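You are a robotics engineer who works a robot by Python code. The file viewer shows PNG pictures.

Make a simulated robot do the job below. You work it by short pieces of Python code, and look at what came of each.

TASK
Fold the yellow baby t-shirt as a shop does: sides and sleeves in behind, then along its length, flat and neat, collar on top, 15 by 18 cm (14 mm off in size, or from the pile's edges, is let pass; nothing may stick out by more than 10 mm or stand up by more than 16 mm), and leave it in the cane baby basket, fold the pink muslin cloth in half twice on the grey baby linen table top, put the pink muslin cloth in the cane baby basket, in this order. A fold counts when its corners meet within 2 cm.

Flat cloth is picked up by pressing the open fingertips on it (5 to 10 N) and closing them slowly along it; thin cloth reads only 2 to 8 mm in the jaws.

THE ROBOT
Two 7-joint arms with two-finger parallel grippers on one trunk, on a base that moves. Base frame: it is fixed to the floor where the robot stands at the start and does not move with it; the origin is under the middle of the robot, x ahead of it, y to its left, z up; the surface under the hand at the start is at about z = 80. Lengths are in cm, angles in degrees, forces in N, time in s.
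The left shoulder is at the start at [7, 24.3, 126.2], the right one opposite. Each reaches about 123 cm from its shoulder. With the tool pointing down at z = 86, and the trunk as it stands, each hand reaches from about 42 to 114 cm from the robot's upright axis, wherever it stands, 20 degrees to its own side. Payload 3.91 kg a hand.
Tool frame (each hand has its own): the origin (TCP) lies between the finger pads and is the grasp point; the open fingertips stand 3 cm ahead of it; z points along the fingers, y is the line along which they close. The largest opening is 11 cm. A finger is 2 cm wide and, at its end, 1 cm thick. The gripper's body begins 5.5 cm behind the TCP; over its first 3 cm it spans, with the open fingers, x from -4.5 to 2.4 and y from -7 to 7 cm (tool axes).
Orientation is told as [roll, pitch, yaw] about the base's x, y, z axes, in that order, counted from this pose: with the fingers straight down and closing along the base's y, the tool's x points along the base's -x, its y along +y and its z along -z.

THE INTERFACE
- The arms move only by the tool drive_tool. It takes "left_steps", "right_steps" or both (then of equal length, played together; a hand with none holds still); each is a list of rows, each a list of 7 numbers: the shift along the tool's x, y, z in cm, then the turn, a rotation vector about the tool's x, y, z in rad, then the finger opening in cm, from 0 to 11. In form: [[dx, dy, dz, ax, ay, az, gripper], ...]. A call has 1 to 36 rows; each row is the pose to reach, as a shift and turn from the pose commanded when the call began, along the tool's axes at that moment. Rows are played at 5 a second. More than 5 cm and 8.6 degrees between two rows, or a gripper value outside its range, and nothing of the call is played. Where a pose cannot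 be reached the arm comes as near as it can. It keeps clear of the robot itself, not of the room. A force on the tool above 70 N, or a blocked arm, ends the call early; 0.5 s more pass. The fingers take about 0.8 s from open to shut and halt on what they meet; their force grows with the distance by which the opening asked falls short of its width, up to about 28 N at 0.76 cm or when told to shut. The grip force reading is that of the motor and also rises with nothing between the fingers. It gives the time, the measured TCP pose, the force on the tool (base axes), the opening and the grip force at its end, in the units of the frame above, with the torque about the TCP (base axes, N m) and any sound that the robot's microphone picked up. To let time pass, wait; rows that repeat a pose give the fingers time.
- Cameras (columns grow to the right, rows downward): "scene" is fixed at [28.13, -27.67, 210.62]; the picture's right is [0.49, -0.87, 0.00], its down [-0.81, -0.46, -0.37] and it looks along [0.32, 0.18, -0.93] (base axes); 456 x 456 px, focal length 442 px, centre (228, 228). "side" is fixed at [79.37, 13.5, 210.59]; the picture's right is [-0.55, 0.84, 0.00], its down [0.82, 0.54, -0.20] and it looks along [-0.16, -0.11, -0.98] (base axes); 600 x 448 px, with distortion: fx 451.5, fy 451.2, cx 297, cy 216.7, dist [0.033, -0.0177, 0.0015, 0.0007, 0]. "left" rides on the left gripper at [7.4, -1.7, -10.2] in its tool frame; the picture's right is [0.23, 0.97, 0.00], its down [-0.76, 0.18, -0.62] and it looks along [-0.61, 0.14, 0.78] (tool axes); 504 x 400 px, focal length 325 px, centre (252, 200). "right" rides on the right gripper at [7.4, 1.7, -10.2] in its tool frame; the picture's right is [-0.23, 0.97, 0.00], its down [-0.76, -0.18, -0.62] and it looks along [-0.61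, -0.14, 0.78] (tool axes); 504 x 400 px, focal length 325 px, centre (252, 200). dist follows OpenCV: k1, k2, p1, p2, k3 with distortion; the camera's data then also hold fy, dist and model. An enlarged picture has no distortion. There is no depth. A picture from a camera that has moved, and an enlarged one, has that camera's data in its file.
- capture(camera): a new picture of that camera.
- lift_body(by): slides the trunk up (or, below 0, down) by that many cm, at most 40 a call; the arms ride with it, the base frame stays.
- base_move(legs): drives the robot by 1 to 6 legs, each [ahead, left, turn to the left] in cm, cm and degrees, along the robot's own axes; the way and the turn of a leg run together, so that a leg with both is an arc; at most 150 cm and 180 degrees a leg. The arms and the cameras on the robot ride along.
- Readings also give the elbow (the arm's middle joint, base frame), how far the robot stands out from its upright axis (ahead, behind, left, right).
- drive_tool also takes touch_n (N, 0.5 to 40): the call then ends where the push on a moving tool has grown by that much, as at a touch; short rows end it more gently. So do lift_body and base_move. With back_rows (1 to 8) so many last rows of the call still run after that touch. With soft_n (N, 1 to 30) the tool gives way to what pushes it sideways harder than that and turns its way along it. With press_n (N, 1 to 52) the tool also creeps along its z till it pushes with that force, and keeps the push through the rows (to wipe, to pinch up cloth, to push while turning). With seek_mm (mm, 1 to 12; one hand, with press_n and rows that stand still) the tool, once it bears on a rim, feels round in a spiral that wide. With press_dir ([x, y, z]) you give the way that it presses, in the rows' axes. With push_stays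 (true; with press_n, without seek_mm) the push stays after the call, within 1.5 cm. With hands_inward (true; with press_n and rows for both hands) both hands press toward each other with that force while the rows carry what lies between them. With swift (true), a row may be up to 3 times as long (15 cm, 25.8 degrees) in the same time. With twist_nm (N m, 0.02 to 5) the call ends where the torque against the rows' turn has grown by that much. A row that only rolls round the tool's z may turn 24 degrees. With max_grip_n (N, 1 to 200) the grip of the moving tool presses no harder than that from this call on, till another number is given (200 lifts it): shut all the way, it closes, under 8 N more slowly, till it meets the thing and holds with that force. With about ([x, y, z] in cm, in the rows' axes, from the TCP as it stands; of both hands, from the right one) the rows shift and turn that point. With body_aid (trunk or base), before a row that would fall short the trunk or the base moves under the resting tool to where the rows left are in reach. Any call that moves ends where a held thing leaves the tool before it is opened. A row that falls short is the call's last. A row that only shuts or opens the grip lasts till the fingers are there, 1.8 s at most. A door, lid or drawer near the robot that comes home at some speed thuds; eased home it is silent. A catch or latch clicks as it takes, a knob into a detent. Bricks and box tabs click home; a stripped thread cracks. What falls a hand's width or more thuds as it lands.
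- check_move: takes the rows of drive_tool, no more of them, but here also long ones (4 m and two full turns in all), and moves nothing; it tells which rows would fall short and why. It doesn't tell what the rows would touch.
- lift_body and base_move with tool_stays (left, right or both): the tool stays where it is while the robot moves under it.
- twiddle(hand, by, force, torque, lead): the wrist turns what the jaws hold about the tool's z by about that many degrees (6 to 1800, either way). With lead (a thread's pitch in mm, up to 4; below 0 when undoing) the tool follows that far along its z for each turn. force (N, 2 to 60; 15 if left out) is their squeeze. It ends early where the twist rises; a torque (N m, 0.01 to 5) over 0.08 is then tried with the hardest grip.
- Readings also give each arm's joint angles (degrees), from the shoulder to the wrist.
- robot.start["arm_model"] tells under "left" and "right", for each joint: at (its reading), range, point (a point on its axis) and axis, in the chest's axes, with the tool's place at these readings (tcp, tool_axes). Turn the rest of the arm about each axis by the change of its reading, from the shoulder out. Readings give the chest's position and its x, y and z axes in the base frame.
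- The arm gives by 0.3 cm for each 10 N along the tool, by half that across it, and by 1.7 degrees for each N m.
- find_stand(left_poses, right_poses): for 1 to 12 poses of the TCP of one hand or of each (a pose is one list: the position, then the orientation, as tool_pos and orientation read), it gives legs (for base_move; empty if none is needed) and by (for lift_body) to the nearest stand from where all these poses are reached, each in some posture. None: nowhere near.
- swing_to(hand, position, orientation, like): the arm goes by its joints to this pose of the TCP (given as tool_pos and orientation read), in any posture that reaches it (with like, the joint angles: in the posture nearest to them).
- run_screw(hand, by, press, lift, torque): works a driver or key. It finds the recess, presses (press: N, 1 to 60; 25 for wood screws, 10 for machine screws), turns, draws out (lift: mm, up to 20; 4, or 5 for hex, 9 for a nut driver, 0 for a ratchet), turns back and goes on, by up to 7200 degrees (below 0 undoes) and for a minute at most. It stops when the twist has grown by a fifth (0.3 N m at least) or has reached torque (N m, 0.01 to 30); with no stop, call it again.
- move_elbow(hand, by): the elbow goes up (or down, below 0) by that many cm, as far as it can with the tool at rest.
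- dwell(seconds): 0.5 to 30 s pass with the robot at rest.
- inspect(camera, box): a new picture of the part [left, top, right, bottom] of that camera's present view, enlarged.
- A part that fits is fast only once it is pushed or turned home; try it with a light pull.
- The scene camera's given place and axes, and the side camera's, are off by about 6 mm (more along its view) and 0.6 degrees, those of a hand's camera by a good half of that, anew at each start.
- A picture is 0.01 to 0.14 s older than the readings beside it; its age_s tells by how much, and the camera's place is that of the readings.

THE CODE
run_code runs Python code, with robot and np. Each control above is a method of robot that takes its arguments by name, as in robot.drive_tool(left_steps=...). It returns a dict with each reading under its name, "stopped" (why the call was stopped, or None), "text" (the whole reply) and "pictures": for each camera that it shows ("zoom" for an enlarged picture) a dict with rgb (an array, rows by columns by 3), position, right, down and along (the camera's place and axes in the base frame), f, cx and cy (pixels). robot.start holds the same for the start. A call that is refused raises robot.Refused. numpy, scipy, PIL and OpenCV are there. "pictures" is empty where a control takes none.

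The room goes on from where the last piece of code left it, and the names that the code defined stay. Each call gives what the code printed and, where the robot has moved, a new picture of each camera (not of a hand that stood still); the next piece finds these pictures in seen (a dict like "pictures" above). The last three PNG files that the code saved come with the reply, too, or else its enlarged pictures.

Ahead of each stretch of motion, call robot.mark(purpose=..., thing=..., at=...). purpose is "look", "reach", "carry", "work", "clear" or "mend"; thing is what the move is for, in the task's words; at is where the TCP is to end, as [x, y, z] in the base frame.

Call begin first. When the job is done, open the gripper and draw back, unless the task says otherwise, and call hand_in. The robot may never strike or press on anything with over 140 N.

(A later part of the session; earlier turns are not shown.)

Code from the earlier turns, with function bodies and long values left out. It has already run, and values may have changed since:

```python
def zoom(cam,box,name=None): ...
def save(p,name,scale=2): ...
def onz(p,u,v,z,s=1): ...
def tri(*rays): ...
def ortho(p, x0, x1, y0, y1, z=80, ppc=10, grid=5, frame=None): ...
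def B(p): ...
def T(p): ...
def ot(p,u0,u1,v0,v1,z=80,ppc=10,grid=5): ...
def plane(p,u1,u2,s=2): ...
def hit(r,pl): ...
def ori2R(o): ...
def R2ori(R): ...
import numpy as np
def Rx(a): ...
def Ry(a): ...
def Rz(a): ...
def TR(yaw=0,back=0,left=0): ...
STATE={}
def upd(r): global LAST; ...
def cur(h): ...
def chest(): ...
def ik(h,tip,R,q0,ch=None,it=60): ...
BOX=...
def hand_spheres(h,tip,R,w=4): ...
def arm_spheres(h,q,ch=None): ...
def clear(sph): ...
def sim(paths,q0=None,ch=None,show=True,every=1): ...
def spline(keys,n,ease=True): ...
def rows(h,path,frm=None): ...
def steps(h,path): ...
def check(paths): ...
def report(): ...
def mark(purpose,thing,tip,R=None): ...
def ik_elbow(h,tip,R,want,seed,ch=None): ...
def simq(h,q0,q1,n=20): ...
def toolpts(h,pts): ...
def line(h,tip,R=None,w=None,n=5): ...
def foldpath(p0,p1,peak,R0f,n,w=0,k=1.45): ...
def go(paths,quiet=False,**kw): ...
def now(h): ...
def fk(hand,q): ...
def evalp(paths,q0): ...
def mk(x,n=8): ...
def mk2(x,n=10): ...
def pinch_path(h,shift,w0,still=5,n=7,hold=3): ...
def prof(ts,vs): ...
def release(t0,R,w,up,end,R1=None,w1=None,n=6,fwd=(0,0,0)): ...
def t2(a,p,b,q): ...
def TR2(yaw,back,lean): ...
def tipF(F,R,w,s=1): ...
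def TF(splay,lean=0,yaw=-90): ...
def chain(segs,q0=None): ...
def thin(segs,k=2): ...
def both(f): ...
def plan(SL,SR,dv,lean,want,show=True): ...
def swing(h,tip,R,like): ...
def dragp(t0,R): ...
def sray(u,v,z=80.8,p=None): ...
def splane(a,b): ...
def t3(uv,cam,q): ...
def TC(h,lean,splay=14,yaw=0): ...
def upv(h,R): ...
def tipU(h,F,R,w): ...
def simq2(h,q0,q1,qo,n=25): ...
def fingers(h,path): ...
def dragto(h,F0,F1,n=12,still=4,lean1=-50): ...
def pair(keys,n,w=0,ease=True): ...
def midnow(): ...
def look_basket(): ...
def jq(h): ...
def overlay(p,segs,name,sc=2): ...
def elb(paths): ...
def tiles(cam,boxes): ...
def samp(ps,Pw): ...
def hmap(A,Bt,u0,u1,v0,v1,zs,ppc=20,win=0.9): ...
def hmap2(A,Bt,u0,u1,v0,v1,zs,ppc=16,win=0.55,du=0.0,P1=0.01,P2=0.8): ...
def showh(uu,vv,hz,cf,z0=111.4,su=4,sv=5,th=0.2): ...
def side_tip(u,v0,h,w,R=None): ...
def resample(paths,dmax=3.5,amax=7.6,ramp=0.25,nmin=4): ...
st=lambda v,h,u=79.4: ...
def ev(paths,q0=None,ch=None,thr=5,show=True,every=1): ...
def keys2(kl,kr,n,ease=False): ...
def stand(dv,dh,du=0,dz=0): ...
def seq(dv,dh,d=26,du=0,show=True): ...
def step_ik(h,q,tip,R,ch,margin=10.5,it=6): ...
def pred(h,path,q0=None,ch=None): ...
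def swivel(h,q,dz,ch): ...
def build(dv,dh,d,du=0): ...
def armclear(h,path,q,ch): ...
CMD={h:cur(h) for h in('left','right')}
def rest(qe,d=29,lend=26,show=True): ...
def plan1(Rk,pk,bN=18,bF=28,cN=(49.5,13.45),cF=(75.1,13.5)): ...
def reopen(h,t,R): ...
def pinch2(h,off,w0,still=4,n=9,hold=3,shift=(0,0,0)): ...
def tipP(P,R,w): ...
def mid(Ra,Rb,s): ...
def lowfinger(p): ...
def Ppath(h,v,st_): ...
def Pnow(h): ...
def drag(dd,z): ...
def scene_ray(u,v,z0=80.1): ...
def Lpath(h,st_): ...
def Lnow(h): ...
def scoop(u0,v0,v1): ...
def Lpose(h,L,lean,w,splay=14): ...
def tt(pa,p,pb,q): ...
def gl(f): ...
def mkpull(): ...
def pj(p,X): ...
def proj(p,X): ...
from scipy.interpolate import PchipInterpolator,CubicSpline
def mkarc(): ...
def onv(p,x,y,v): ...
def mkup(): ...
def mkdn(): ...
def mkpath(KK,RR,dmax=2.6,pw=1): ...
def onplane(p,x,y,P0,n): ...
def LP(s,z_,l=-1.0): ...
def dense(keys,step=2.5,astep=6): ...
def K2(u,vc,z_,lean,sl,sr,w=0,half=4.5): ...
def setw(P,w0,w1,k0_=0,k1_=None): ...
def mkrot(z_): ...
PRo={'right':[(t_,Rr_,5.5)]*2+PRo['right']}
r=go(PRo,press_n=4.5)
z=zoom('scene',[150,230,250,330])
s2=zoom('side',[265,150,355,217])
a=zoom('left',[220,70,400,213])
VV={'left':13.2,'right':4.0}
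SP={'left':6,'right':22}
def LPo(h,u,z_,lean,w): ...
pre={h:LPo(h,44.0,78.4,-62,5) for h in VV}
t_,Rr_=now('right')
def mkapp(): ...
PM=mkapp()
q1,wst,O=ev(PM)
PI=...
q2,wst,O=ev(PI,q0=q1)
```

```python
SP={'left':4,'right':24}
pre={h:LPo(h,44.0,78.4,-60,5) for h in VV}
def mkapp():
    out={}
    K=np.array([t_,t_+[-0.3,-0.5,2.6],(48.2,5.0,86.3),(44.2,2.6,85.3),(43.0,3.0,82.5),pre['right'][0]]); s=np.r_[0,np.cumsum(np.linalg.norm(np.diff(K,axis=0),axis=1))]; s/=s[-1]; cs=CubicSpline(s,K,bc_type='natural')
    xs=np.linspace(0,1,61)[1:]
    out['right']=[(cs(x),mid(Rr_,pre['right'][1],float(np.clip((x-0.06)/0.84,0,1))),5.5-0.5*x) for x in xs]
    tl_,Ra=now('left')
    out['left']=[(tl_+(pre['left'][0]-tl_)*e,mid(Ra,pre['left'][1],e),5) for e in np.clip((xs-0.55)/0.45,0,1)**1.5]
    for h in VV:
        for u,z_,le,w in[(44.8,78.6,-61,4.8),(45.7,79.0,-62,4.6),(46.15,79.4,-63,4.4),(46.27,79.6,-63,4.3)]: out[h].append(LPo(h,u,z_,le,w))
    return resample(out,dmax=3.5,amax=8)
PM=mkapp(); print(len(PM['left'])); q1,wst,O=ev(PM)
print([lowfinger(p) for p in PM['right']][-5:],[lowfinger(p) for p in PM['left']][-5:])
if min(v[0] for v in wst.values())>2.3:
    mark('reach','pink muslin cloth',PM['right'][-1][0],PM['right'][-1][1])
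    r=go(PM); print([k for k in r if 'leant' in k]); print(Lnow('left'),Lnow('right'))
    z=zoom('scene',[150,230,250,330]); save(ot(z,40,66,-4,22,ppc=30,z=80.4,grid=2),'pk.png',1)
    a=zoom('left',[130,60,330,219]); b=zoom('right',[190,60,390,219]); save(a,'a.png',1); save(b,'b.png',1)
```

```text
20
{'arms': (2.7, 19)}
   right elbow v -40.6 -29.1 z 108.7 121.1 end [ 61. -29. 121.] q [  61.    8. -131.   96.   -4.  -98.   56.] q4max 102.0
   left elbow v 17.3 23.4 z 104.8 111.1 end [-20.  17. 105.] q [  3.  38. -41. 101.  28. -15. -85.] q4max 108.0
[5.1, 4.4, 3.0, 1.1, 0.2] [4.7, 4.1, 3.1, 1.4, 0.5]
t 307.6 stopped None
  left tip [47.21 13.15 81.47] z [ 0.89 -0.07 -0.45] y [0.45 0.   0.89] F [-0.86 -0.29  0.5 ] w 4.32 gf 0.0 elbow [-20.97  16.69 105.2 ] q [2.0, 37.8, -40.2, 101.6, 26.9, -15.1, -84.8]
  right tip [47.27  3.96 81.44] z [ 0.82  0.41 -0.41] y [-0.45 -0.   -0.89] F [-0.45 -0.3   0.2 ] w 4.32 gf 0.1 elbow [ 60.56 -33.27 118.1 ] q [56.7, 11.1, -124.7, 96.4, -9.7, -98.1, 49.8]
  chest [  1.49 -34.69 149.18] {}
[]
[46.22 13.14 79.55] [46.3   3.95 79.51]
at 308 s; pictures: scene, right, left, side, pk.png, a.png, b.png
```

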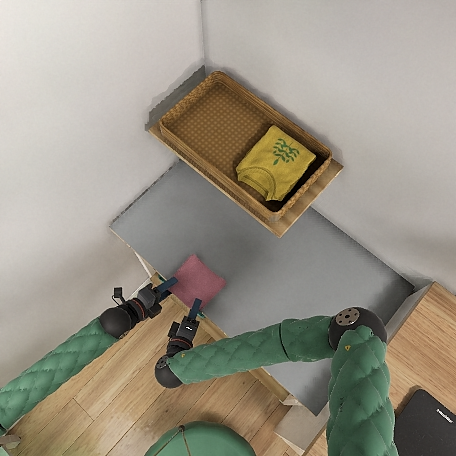

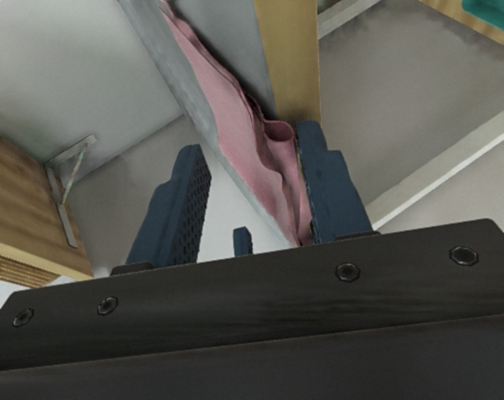

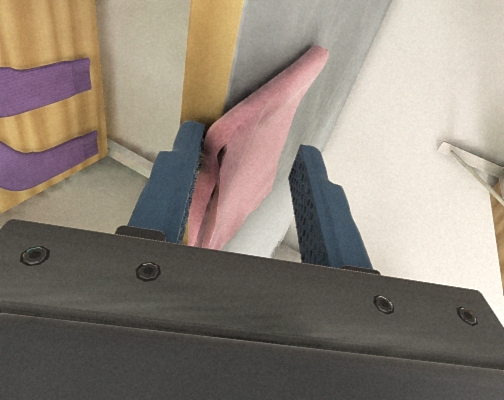

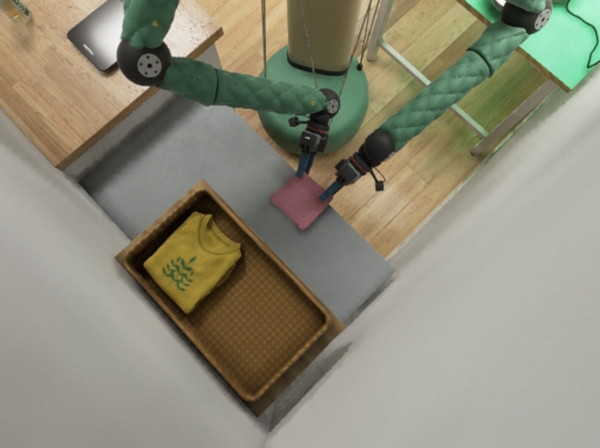

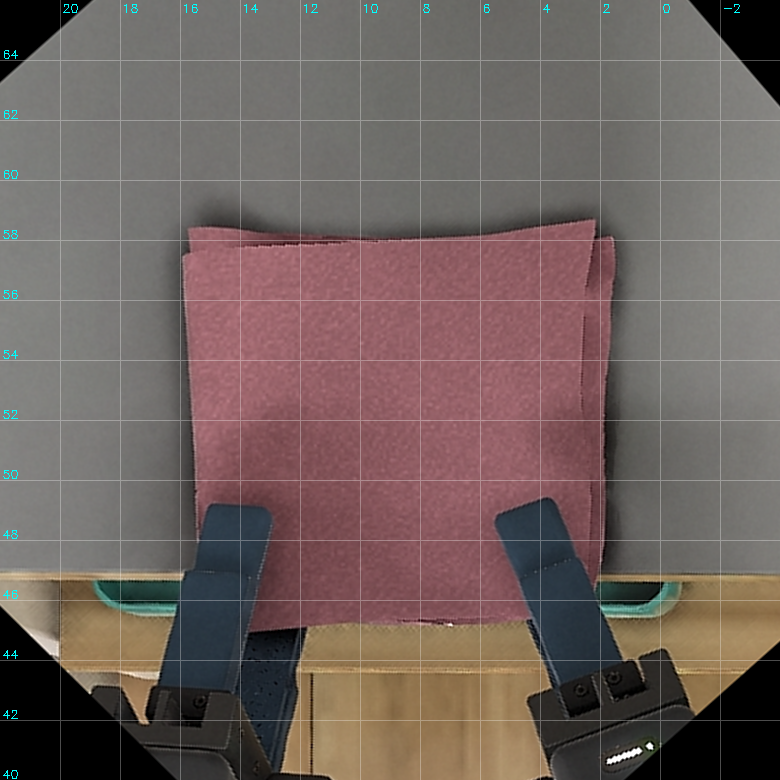

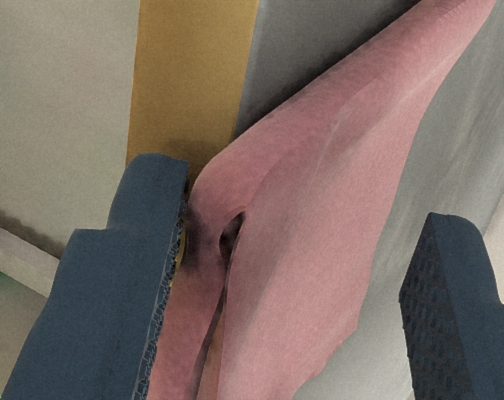

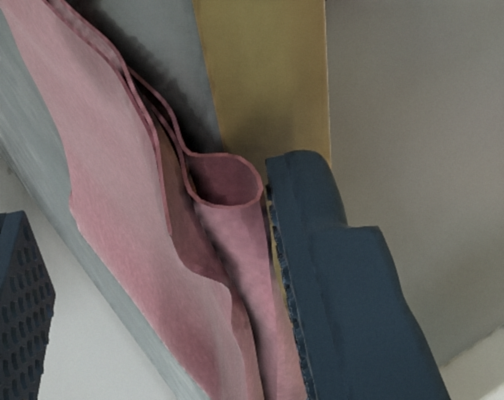

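```python
for vv in(1.9,2.4):
    print(vv,[onv(b,x,y,vv).round(2).tolist() for x,y in[(185,152),(235,155),(262,185),(235,207),(200,200),(170,235),(185,265),(228,290)]])
t_,Rr_=cur('right'); L_=Lnow('right')
for dx in(1,0,-1): print(dx,[(pj(b,L_+dx*Rr_[:,0]+dz*Rr_[:,2]).round().tolist(),(L_+dx*Rr_[:,0]+dz*Rr_[:,2]).round(1).tolist()) for dz in(0,-1,-2)])
for vv in(15.0,14.2,13.2):
    print(vv,[onv(a,x,y,vv).round(2).tolist() for x,y in[(195,185),(215,157),(242,212),(222,245),(228,280),(180,270)]])
s1=zoom('scene',[160,270,215,325]); save(s1,'s1.png',2)
s2=zoom('side',[285,168,335,206]); save(s2,'s2.png',2)
```

```text
1.9 [[46.71, 1.9, 80.73], [46.11, 1.9, 80.16], [45.35, 1.9, 80.19], [45.29, 1.9, 80.74], [45.76, 1.9, 81.07], [45.52, 1.9, 81.79], [44.92, 1.9, 81.91], [44.15, 1.9, 81.65]]
2.4 [[47.13, 2.4, 80.56], [46.5, 2.4, 79.97], [45.7, 2.4, 80.0], [45.63, 2.4, 80.57], [46.12, 2.4, 80.93], [45.87, 2.4, 81.68], [45.24, 2.4, 81.8], [44.44, 2.4, 81.54]]
1 [([264.0, 154.0], [46.7, 3.0, 79.3]), ([271.0, 180.0], [45.8, 2.6, 79.7]), ([278.0, 210.0], [45.0, 2.2, 80.2])]
0 [([273.0, 204.0], [46.3, 4.0, 79.5]), ([279.0, 232.0], [45.5, 3.5, 79.9]), ([286.0, 263.0], [44.7, 3.1, 80.3])]
-1 [([280.0, 250.0], [45.9, 4.9, 79.7]), ([287.0, 279.0], [45.1, 4.5, 80.1]), ([294.0, 312.0], [44.3, 4.1, 80.5])]
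15.0 [[44.19, 15.0, 80.66], [45.08, 15.0, 80.43], [44.12, 15.0, 81.51], [43.25, 15.0, 81.72], [42.67, 15.0, 82.18], [42.4, 15.0, 81.63]]
14.2 [[45.31, 14.2, 80.03], [46.32, 14.2, 79.78], [45.24, 14.2, 80.99], [44.25, 14.2, 81.24], [43.6, 14.2, 81.75], [43.3, 14.2, 81.13]]
13.2 [[46.71, 13.2, 79.26], [47.86, 13.2, 78.97], [46.63, 13.2, 80.35], [45.51, 13.2, 80.63], [44.77, 13.2, 81.21], [44.43, 13.2, 80.5]]
at 308 s; pictures: s1.png, s2.png
```

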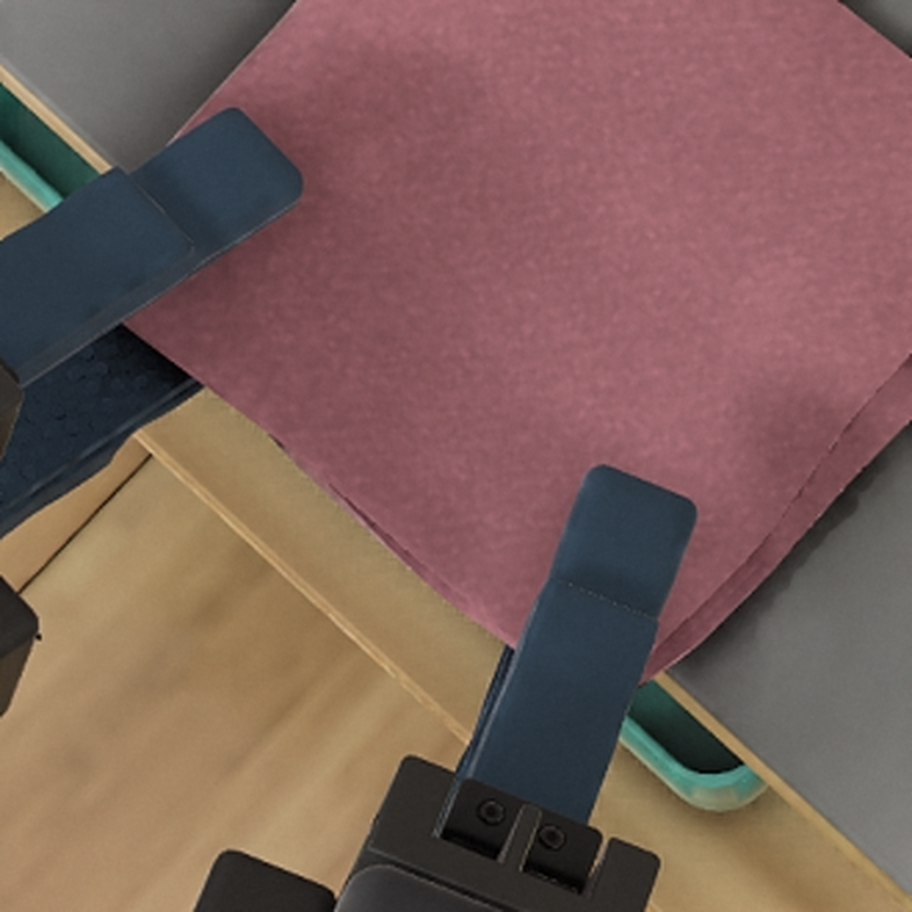

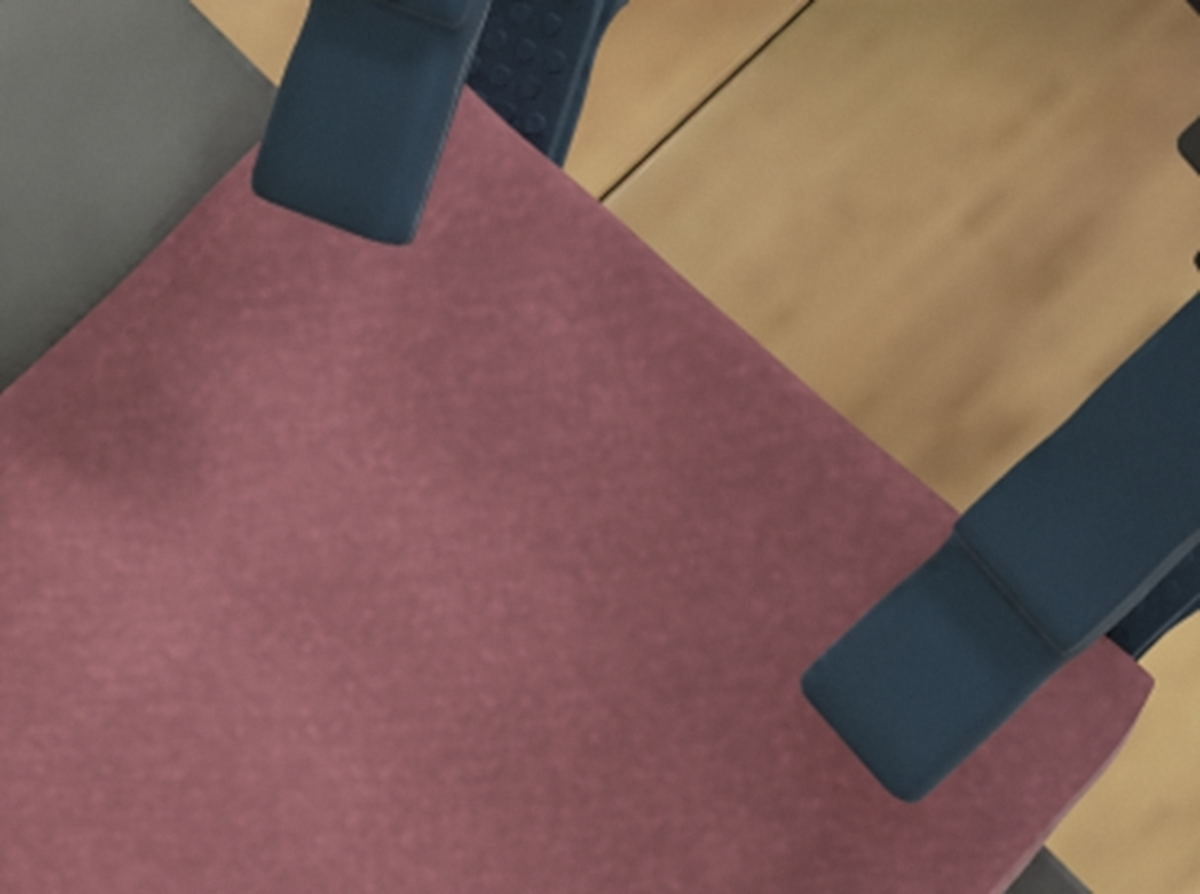

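```python
L0={h:Lnow(h) for h in VV}; L1={'left':(46.58,80.2),'right':(46.42,80.22)}
ws=[3.5,2.6,1.7,0.8,0.0,0.0]; ss=[0.15,0.4,0.65,0.9,1,1]
PCL={h:[LPo(h,L0[h][0]+(L1[h][0]-L0[h][0])*s*s,79.6+(L1[h][1]-79.6)*s,-63,w) for s,w in zip(ss,ws)] for h in VV}
print([lowfinger(p) for p in PCL['right']],[lowfinger(p) for p in PCL['left']])
mark('reach','pink muslin cloth',PCL['right'][-1][0],PCL['right'][-1][1])
r=go(PCL); print([k for k in r if 'leant' in k])
z=zoom('scene',[150,230,250,330]); save(ot(z,40,66,-4,22,ppc=30,z=80.4,grid=2),'pk.png',1)
a=zoom('left',[150,60,350,219]); b=zoom('right',[160,60,360,219]); save(a,'a.png',1); save(b,'b.png',1)
```

```text
[0.2, 0.2, 0.1, 0.1, 0.1, 0.1] [0.6, 0.5, 0.4, 0.3, 0.3, 0.3]
t 308.9 stopped None
  left tip [46.67 13.03 80.42] z [ 0.89 -0.07 -0.45] y [0.45 0.   0.89] F [-0.12  0.08  6.8 ] w 0.32 gf 27.6 elbow [-21.09  16.76 105.3 ] q [1.8, 37.9, -40.8, 100.3, 27.0, -13.1, -84.9]
  right tip [46.71  3.92 80.66] z [ 0.82  0.4  -0.4 ] y [-0.44  0.   -0.9 ] F [ 6.65 -3.25 18.2 ] w 0.29 gf 19.4 elbow [ 59.77 -32.93 117.2 ] q [55.7, 10.3, -124.9, 94.9, -10.4, -98.7, 49.8]
  chest [  1.41 -34.9  149.24] {}
[]
at 309 s; pictures: scene, right, left, side, pk.png, a.png, b.png
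```

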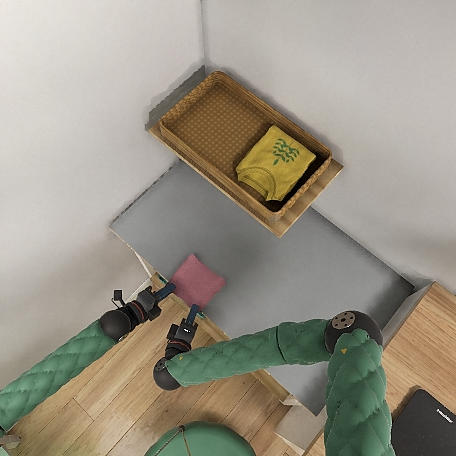

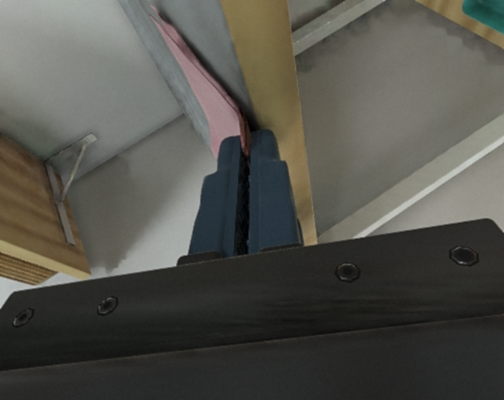

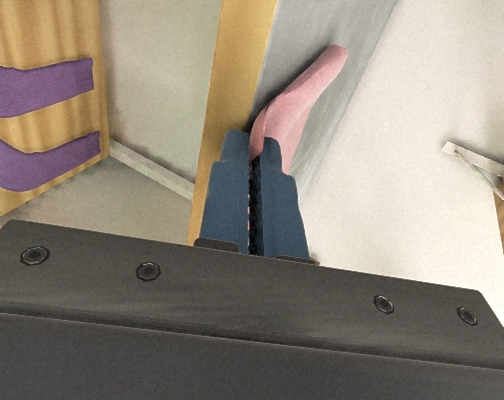

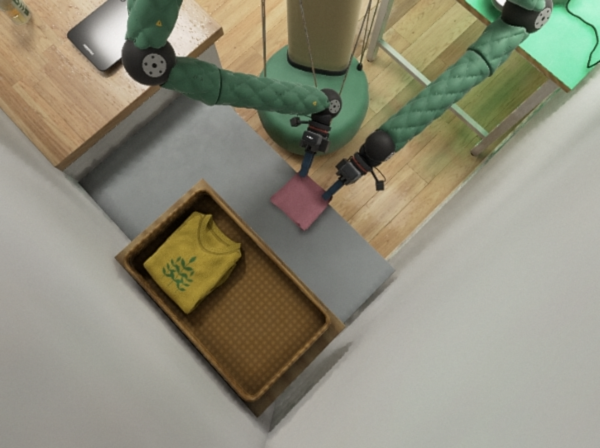

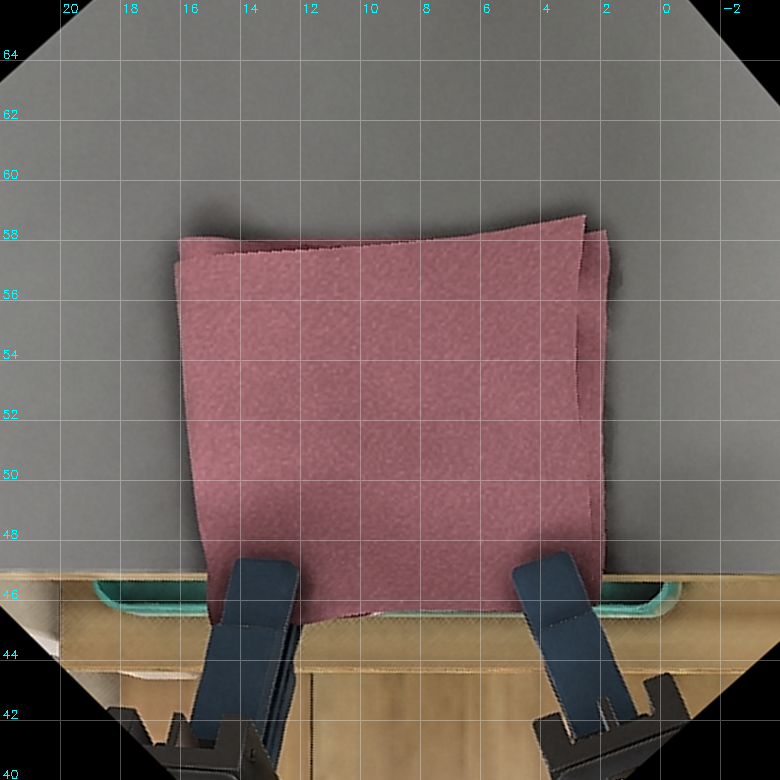

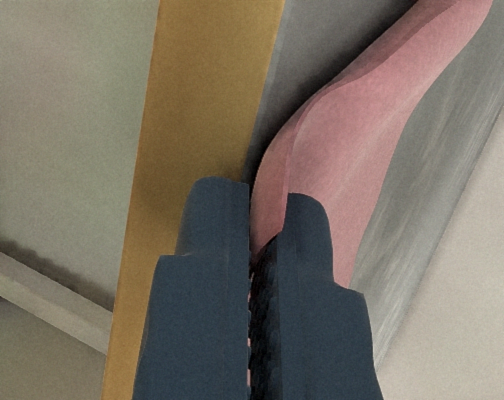

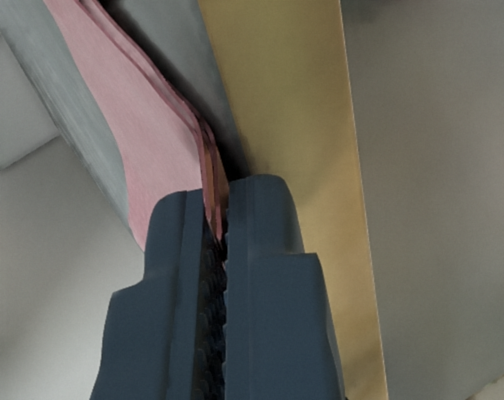

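```python
for h in VV: CMD[h]=(np.array([46.6 if h=='left' else 46.5,VV[h],80.25]),TC(h,-63,splay=SP[h])) if np.linalg.norm(now(h)[0]-cur(h)[0])<0.05 else CMD[h]
print(CMD['left'][0],CMD['right'][0])
def pairpath(K,lean1,v1=0,dmax=3.2,pw=1.0,w=0,amax=7.5,off={'left':0,'right':0}):
    """K: (u,z) keys for both tips; v shifts by v1 on the way"""
    out={}
    for h in VV:
        t_,Ra=now(h); KK=np.vstack([[t_[0],t_[2]],np.array(K,float)+[0,off[h]]]); s=np.r_[0,np.cumsum(np.linalg.norm(np.diff(KK,axis=0),axis=1))]; s/=s[-1]
        cs=CubicSpline(s,KK,bc_type='natural')
        out[h]=[(np.array([cs(x)[0],t_[1]+v1*x*x*(3-2*x),cs(x)[1]]),mid(Ra,TC(h,lean1,splay=SP[h]),x**pw),w) for x in np.linspace(0,1,51)[1:]]
    return resample(out,dmax=dmax,amax=amax)
PL=pairpath([(47.2,84),(49.8,89.5),(54.5,94),(59,95.4),(62.5,95.3)],-18)
print(len(PL['left'])); q1,wst,O=ev(PL)
if min(v[0] for v in wst.values())>2.3:
    mark('mend','pink muslin cloth',PL['right'][-1][0],PL['right'][-1][1])
    r=go(PL); print([k for k in r if 'leant' in k])
```

```text
[46.58 13.2  80.2 ] [46.62  3.94 80.53]
13
{'r arm wshelf': (-0.3, 12), 'arms': (2.7, 0)}
   left elbow v 17.5 23.6 z 105.3 109.4 end [  7.  23. 109.] q [ 35.  25. -48.  95.  42. -83. -78.] q4max 110.0
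   right elbow v -48.6 -33.3 z 118.0 133.5 end [ 72. -49. 133.] q [  71.   33. -107.  106.   36.  -57.   34.] q4max 112.0
at 309 s; pictures: none, as the robot has not moved
```

```python
print(BOX)
for dz in(-4,-7,-9):
    q0={'left':jq('left'),'right':swivel('right',jq('right'),dz,chest())}; print(dz,q0['right'].round())
    q1,wst,O=ev(PL,q0=q0)
```

```text
{'shelf': ([69.6, -5.7, 108.6], [97, 41, 111.0]), 'rimF': ([70.7, -2.8, 110], [71.8, 37.7, 115.7]), 'rimB': ([93.6, -2.8, 110], [94.8, 37.7, 115.7]), 'rimR': ([70.7, -2.8, 110], [94.8, -1.7, 115.7]), 'rimL': ([70.7, 36.5, 110], [94.8, 37.7, 115.7]), 'table': ([46.8, -42, 77], [97, 43, 80]), 'cab': ([33, -150, 0], [97, -42.7, 91]), 'cabstuff': ([45, -75, 90], [71, -52, 94.5]), 'wallL': ([-100, 42.5, 0], [120, 60, 260]), 'wallB': ([96.2, -150, 0], [120, 60, 260]), 'desk': ([-100, -60, 0], [-33, 45, 80]), 'wshelf': ([78, -150, 126], [97, -52, 145]), 'bottles': ([30, -150, 90], [97, -80, 116])}
-4 [  49.   14. -116.   95.  -19.  -97.   42.]
{'r arm wshelf': (1.0, 12), 'arms': (2.7, 0)}
   left elbow v 17.5 23.6 z 105.3 109.4 end [  7.  23. 109.] q [ 35.  25. -48.  95.  42. -83. -78.] q4max 110.0
   right elbow v -51.5 -38.4 z 113.7 127.5 end [ 70. -51. 127.] q [ 62.  35. -95. 106.  34. -62.  26.] q4max 112.0
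-7 [  44.   16. -109.   95.  -24.  -94.   36.]
{'r arm wshelf': (3.4, 12), 'arms': (2.7, 0)}
   left elbow v 17.5 23.6 z 105.3 109.4 end [  7.  23. 109.] q [ 35.  25. -48.  95.  42. -83. -78.] q4max 110.0
   right elbow v -53.0 -41.7 z 110.7 123.4 end [ 68. -53. 123.] q [ 55.  35. -87. 106.  33. -65.  21.] q4max 112.0
-9 [  39.   17. -104.   95.  -28.  -92.   32.]
{'arms': (2.7, 0)}
   left elbow v 17.5 23.6 z 105.3 109.4 end [  7.  23. 109.] q [ 35.  25. -48.  95.  42. -83. -78.] q4max 110.0
   right elbow v -53.8 -44.1 z 108.6 120.3 end [ 66. -54. 120.] q [ 51.  35. -81. 106.  31. -67.  16.] q4max 112.0
at 309 s; pictures: none, as the robot has not moved
```

```python
mark('mend','pink muslin cloth',PL['right'][-1][0],PL['right'][-1][1])
P1={h:line(h,(46.7,VV[h],82.0),TC(h,-59,splay=SP[h]),0,n=3) for h in VV}
r=go(P1,quiet=True)
r=upd(robot.move_elbow(hand='right',by=-9)); report()
PL=pairpath([(47.5,85),(49.8,89.5),(54.5,94),(59,95.4),(62.5,95.3)],-18)
print(len(PL['left'])); q1,wst,O=ev(PL)
if min(v[0] for v in wst.values())>2.3:
    r=go(PL); print([k for k in r if 'leant' in k])
    a=zoom('left',[100,0,400,238]); b=zoom('right',[100,0,400,238]); save(a,'a.png',2); save(b,'b.png',2)
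```

```text
t 311.4 stopped None
  left tip [46.6  13.07 82.  ] z [ 0.86 -0.07 -0.51] y [ 0.51 -0.    0.86] F [-0.76 -0.27  0.5 ] w 0.29 gf 26.6 elbow [-21.12  17.37 105.6 ] q [2.3, 38.6, -40.1, 103.6, 26.6, -20.4, -83.4]
  right tip [46.48  4.01 81.69] z [ 0.78  0.41 -0.47] y [-0.51 -0.   -0.86] F [-0.61 -0.03  0.  ] w 0.29 gf 19.9 elbow [ 55.86 -44.03 109.1 ] q [41.0, 18.4, -103.3, 98.0, -23.4, -91.2, 32.8]
  chest [  1.43 -34.86 149.16] {}
12
{'arms': (2.7, 11)}
   left elbow v 18.4 23.7 z 105.6 109.3 end [  7.  23. 109.] q [ 35.  25. -48.  95.  42. -83. -78.] q4max 110.0
   right elbow v -53.6 -44.2 z 109.7 121.1 end [ 66. -54. 121.] q [ 52.  35. -82. 106.  32. -67.  18.] q4max 112.0
t 314.9 stopped None
  left tip [62.53 13.08 95.25] z [ 0.31 -0.07 -0.95] y [0.95 0.   0.31] F [1.1  0.14 0.  ] w 0.29 gf 27.8 elbow [  6.14  22.85 109.5 ] q [34.4, 25.9, -48.1, 97.2, 42.2, -82.9, -77.6]
  right tip [62.44  4.05 95.17] z [ 0.29  0.41 -0.87] y [-0.95  0.   -0.31] F [-0.41  0.01  0.  ] w 0.29 gf 20.0 elbow [ 66.15 -54.06 120.5 ] q [51.3, 34.6, -81.8, 107.8, 30.3, -68.0, 18.4]
  chest [  2.01 -34.82 149.17] {}
[]
at 315 s; pictures: scene, right, left, side, a.png, b.png
```

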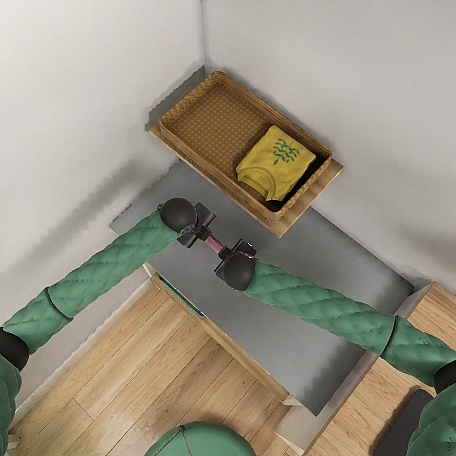

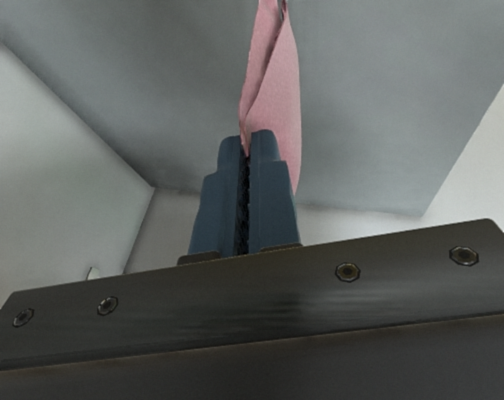

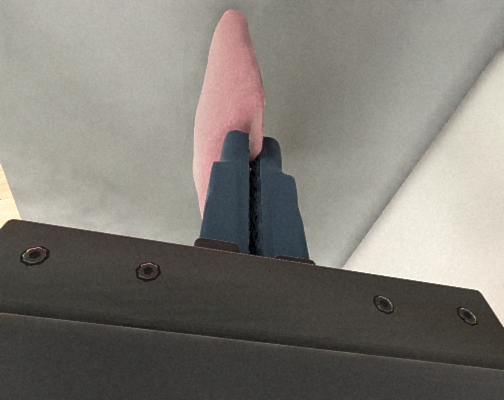

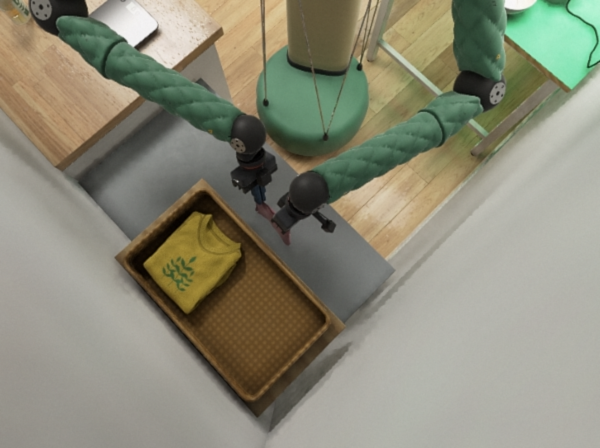

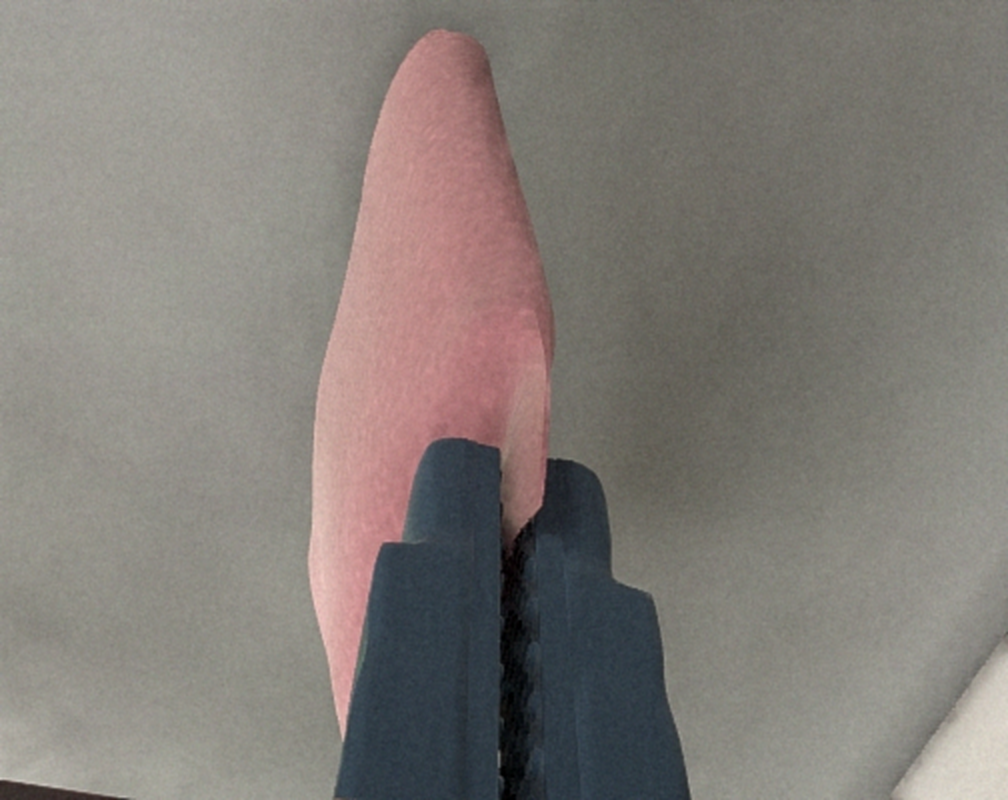

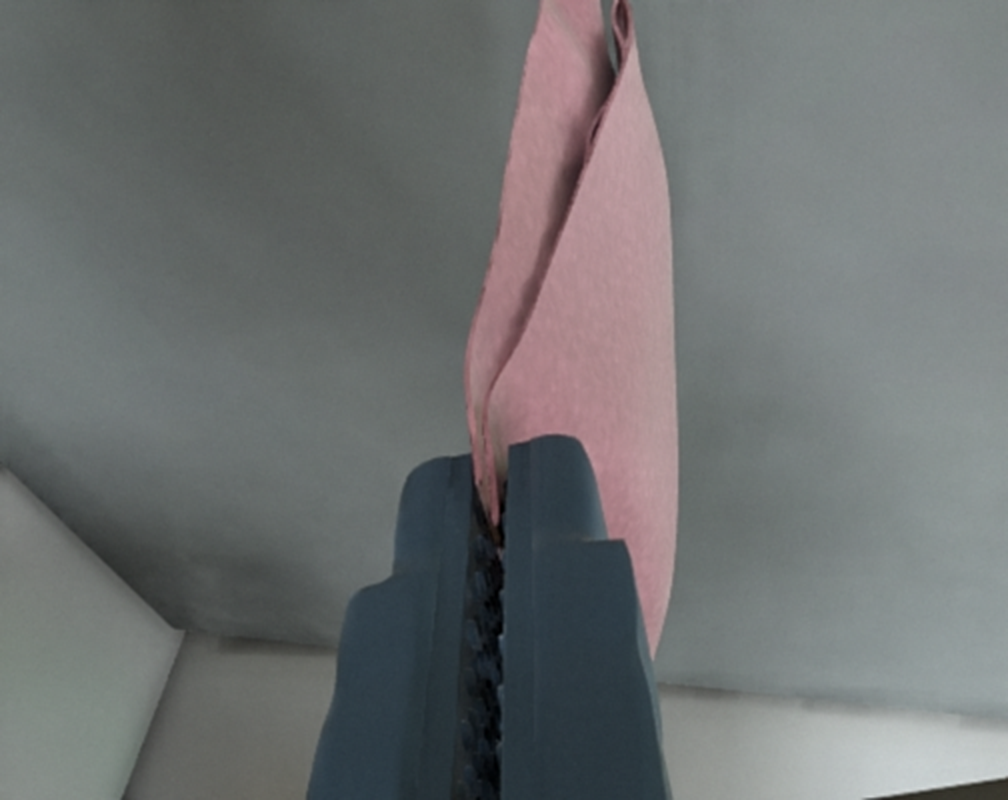

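```python
s2=zoom('side',[246,196,316,248]); save(s2,'s2.png',2)
b=zoom('right',[230,0,330,79]); save(b,'b.png',1)
a=zoom('left',[190,0,290,79]); save(a,'a.png',1)
```

```text
at 316 s; pictures: s2.png, b.png, a.png
```

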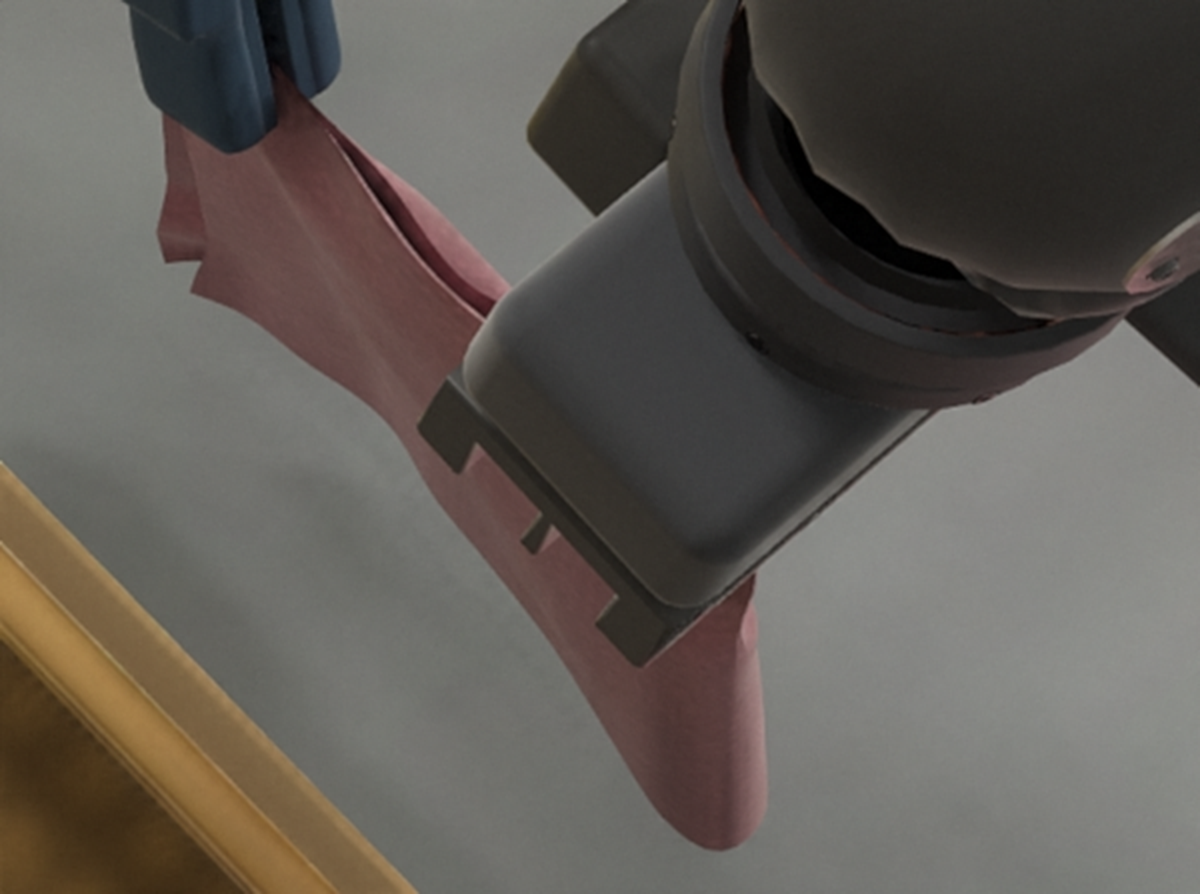

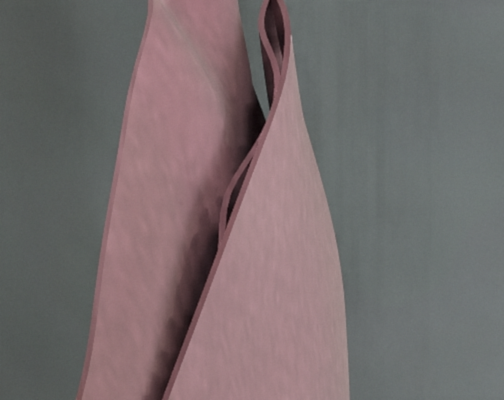

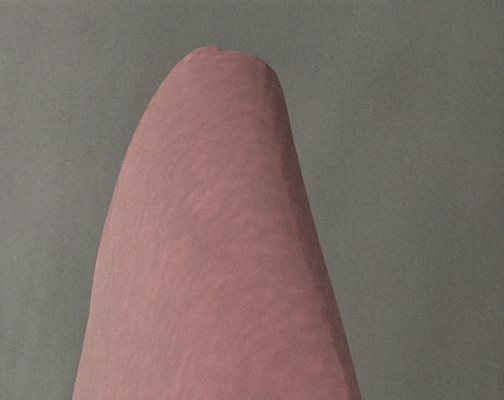

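```python
for nm,(x,y) in dict(L4=(190,292),L3=(165,262),U=(722,850),U2=(767,790),mid=(385,415)).items(): print(nm,[T(onz(s2,x/2,y/2,zz)).round(2).tolist() for zz in(83,83.6)])
pr=robot.capture(camera='right')['pictures']['right']
for nm,(x,y) in dict(L3=(260,0),bot=(285,0),bot2=(283,25)).items(): print(nm,[T(onz(pr,x,y,zz)).round(2).tolist() for zz in(83,85,87)])
PDn=pairpath([(62.3,93.2),(60.8,91.2),(58.0,88.0),(54.8,84.8),(52.0,82.7),(49.8,81.7)],-48,dmax=2.0)
print(len(PDn['left'])); q1,wst,O=ev(PDn); print([lowfinger(p) for p in PDn['right']][-3:])
```

```text
L4 [[64.33, 3.18, 83.0], [64.38, 3.31, 83.6]]
L3 [[64.28, 2.51, 83.0], [64.33, 2.64, 83.6]]
U [[64.49, 16.23, 83.0], [64.54, 16.3, 83.6]]
U2 [[63.26, 16.03, 83.0], [63.31, 16.1, 83.6]]
mid [[63.43, 7.0, 83.0], [63.49, 7.11, 83.6]]
L3 [[64.79, 4.71, 83.0], [64.1, 3.44, 85.0], [63.42, 2.16, 87.0]]
bot [[63.14, 4.83, 83.0], [62.62, 3.54, 85.0], [62.1, 2.26, 87.0]]
bot2 [[63.5, 6.57, 83.0], [62.95, 5.11, 85.0], [62.39, 3.65, 87.0]]
14
{'arms': (2.7, 13)}
   left elbow v 19.3 22.9 z 105.1 109.1 end [-16.  19. 105.] q [  9.  37. -43. 102.  30. -35. -83.] q4max 102.0
   right elbow v -53.5 -47.4 z 109.4 120.2 end [ 57. -47. 109.] q [ 40.  23. -96. 100. -15. -82.  30.] q4max 107.0
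[1.4, 0.9, 0.7]
at 316 s; pictures: none, as the robot has not moved
```

```python
PDn=pairpath([(62.6,93.7),(61.6,92.4),(59.0,91.0),(55.8,88.3),(52.8,85.3),(50.3,82.9),(48.8,81.8)],-48,dmax=2.0)
print(len(PDn['left'])); q1,wst,O=ev(PDn); print([lowfinger(p) for p in PDn['right']][-3:])
if min(v[0] for v in wst.values())>2.3:
    mark('mend','pink muslin cloth',PDn['right'][-1][0],PDn['right'][-1][1])
    r=go(PDn); print([k for k in r if 'leant' in k])
    z=zoom('scene',[150,230,250,330]); save(ot(z,42,68,-4,22,ppc=30,z=80.4,grid=2),'pk.png',1)
    b=zoom('right',[60,0,300,190]); save(b,'b.png',2)
    s2=zoom('side',[255,190,315,235]); save(s2,'s2.png',1)
```

```text
14
{'arms': (2.7, 13)}
   left elbow v 19.4 22.9 z 105.5 109.1 end [-17.  19. 106.] q [  8.  37. -43. 103.  30. -35. -82.] q4max 104.0
   right elbow v -53.5 -47.0 z 109.3 120.3 end [ 57. -47. 109.] q [ 40.  22. -96. 100. -15. -83.  31.] q4max 107.0
[1.9, 1.1, 0.8]
t 319.5 stopped None
  left tip [48.79 13.16 81.76] z [ 0.74 -0.07 -0.67] y [0.67 0.   0.74] F [ 0.12 -0.08  0.6 ] w 0.29 gf 27.4 elbow [-17.11  18.66 105.4 ] q [7.7, 37.2, -42.1, 103.6, 29.5, -35.5, -82.8]
  right tip [48.74  4.02 81.68] z [ 0.68  0.41 -0.61] y [-0.67 -0.   -0.74] F [-0.39 -0.09  0.  ] w 0.29 gf 20.2 elbow [ 56.63 -47.55 109.3 ] q [39.5, 22.2, -96.2, 100.8, -15.2, -82.9, 30.7]
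  chest [  1.53 -34.8  149.17] {}
[]
at 320 s; pictures: scene, right, left, side, pk.png, b.png, s2.png
```

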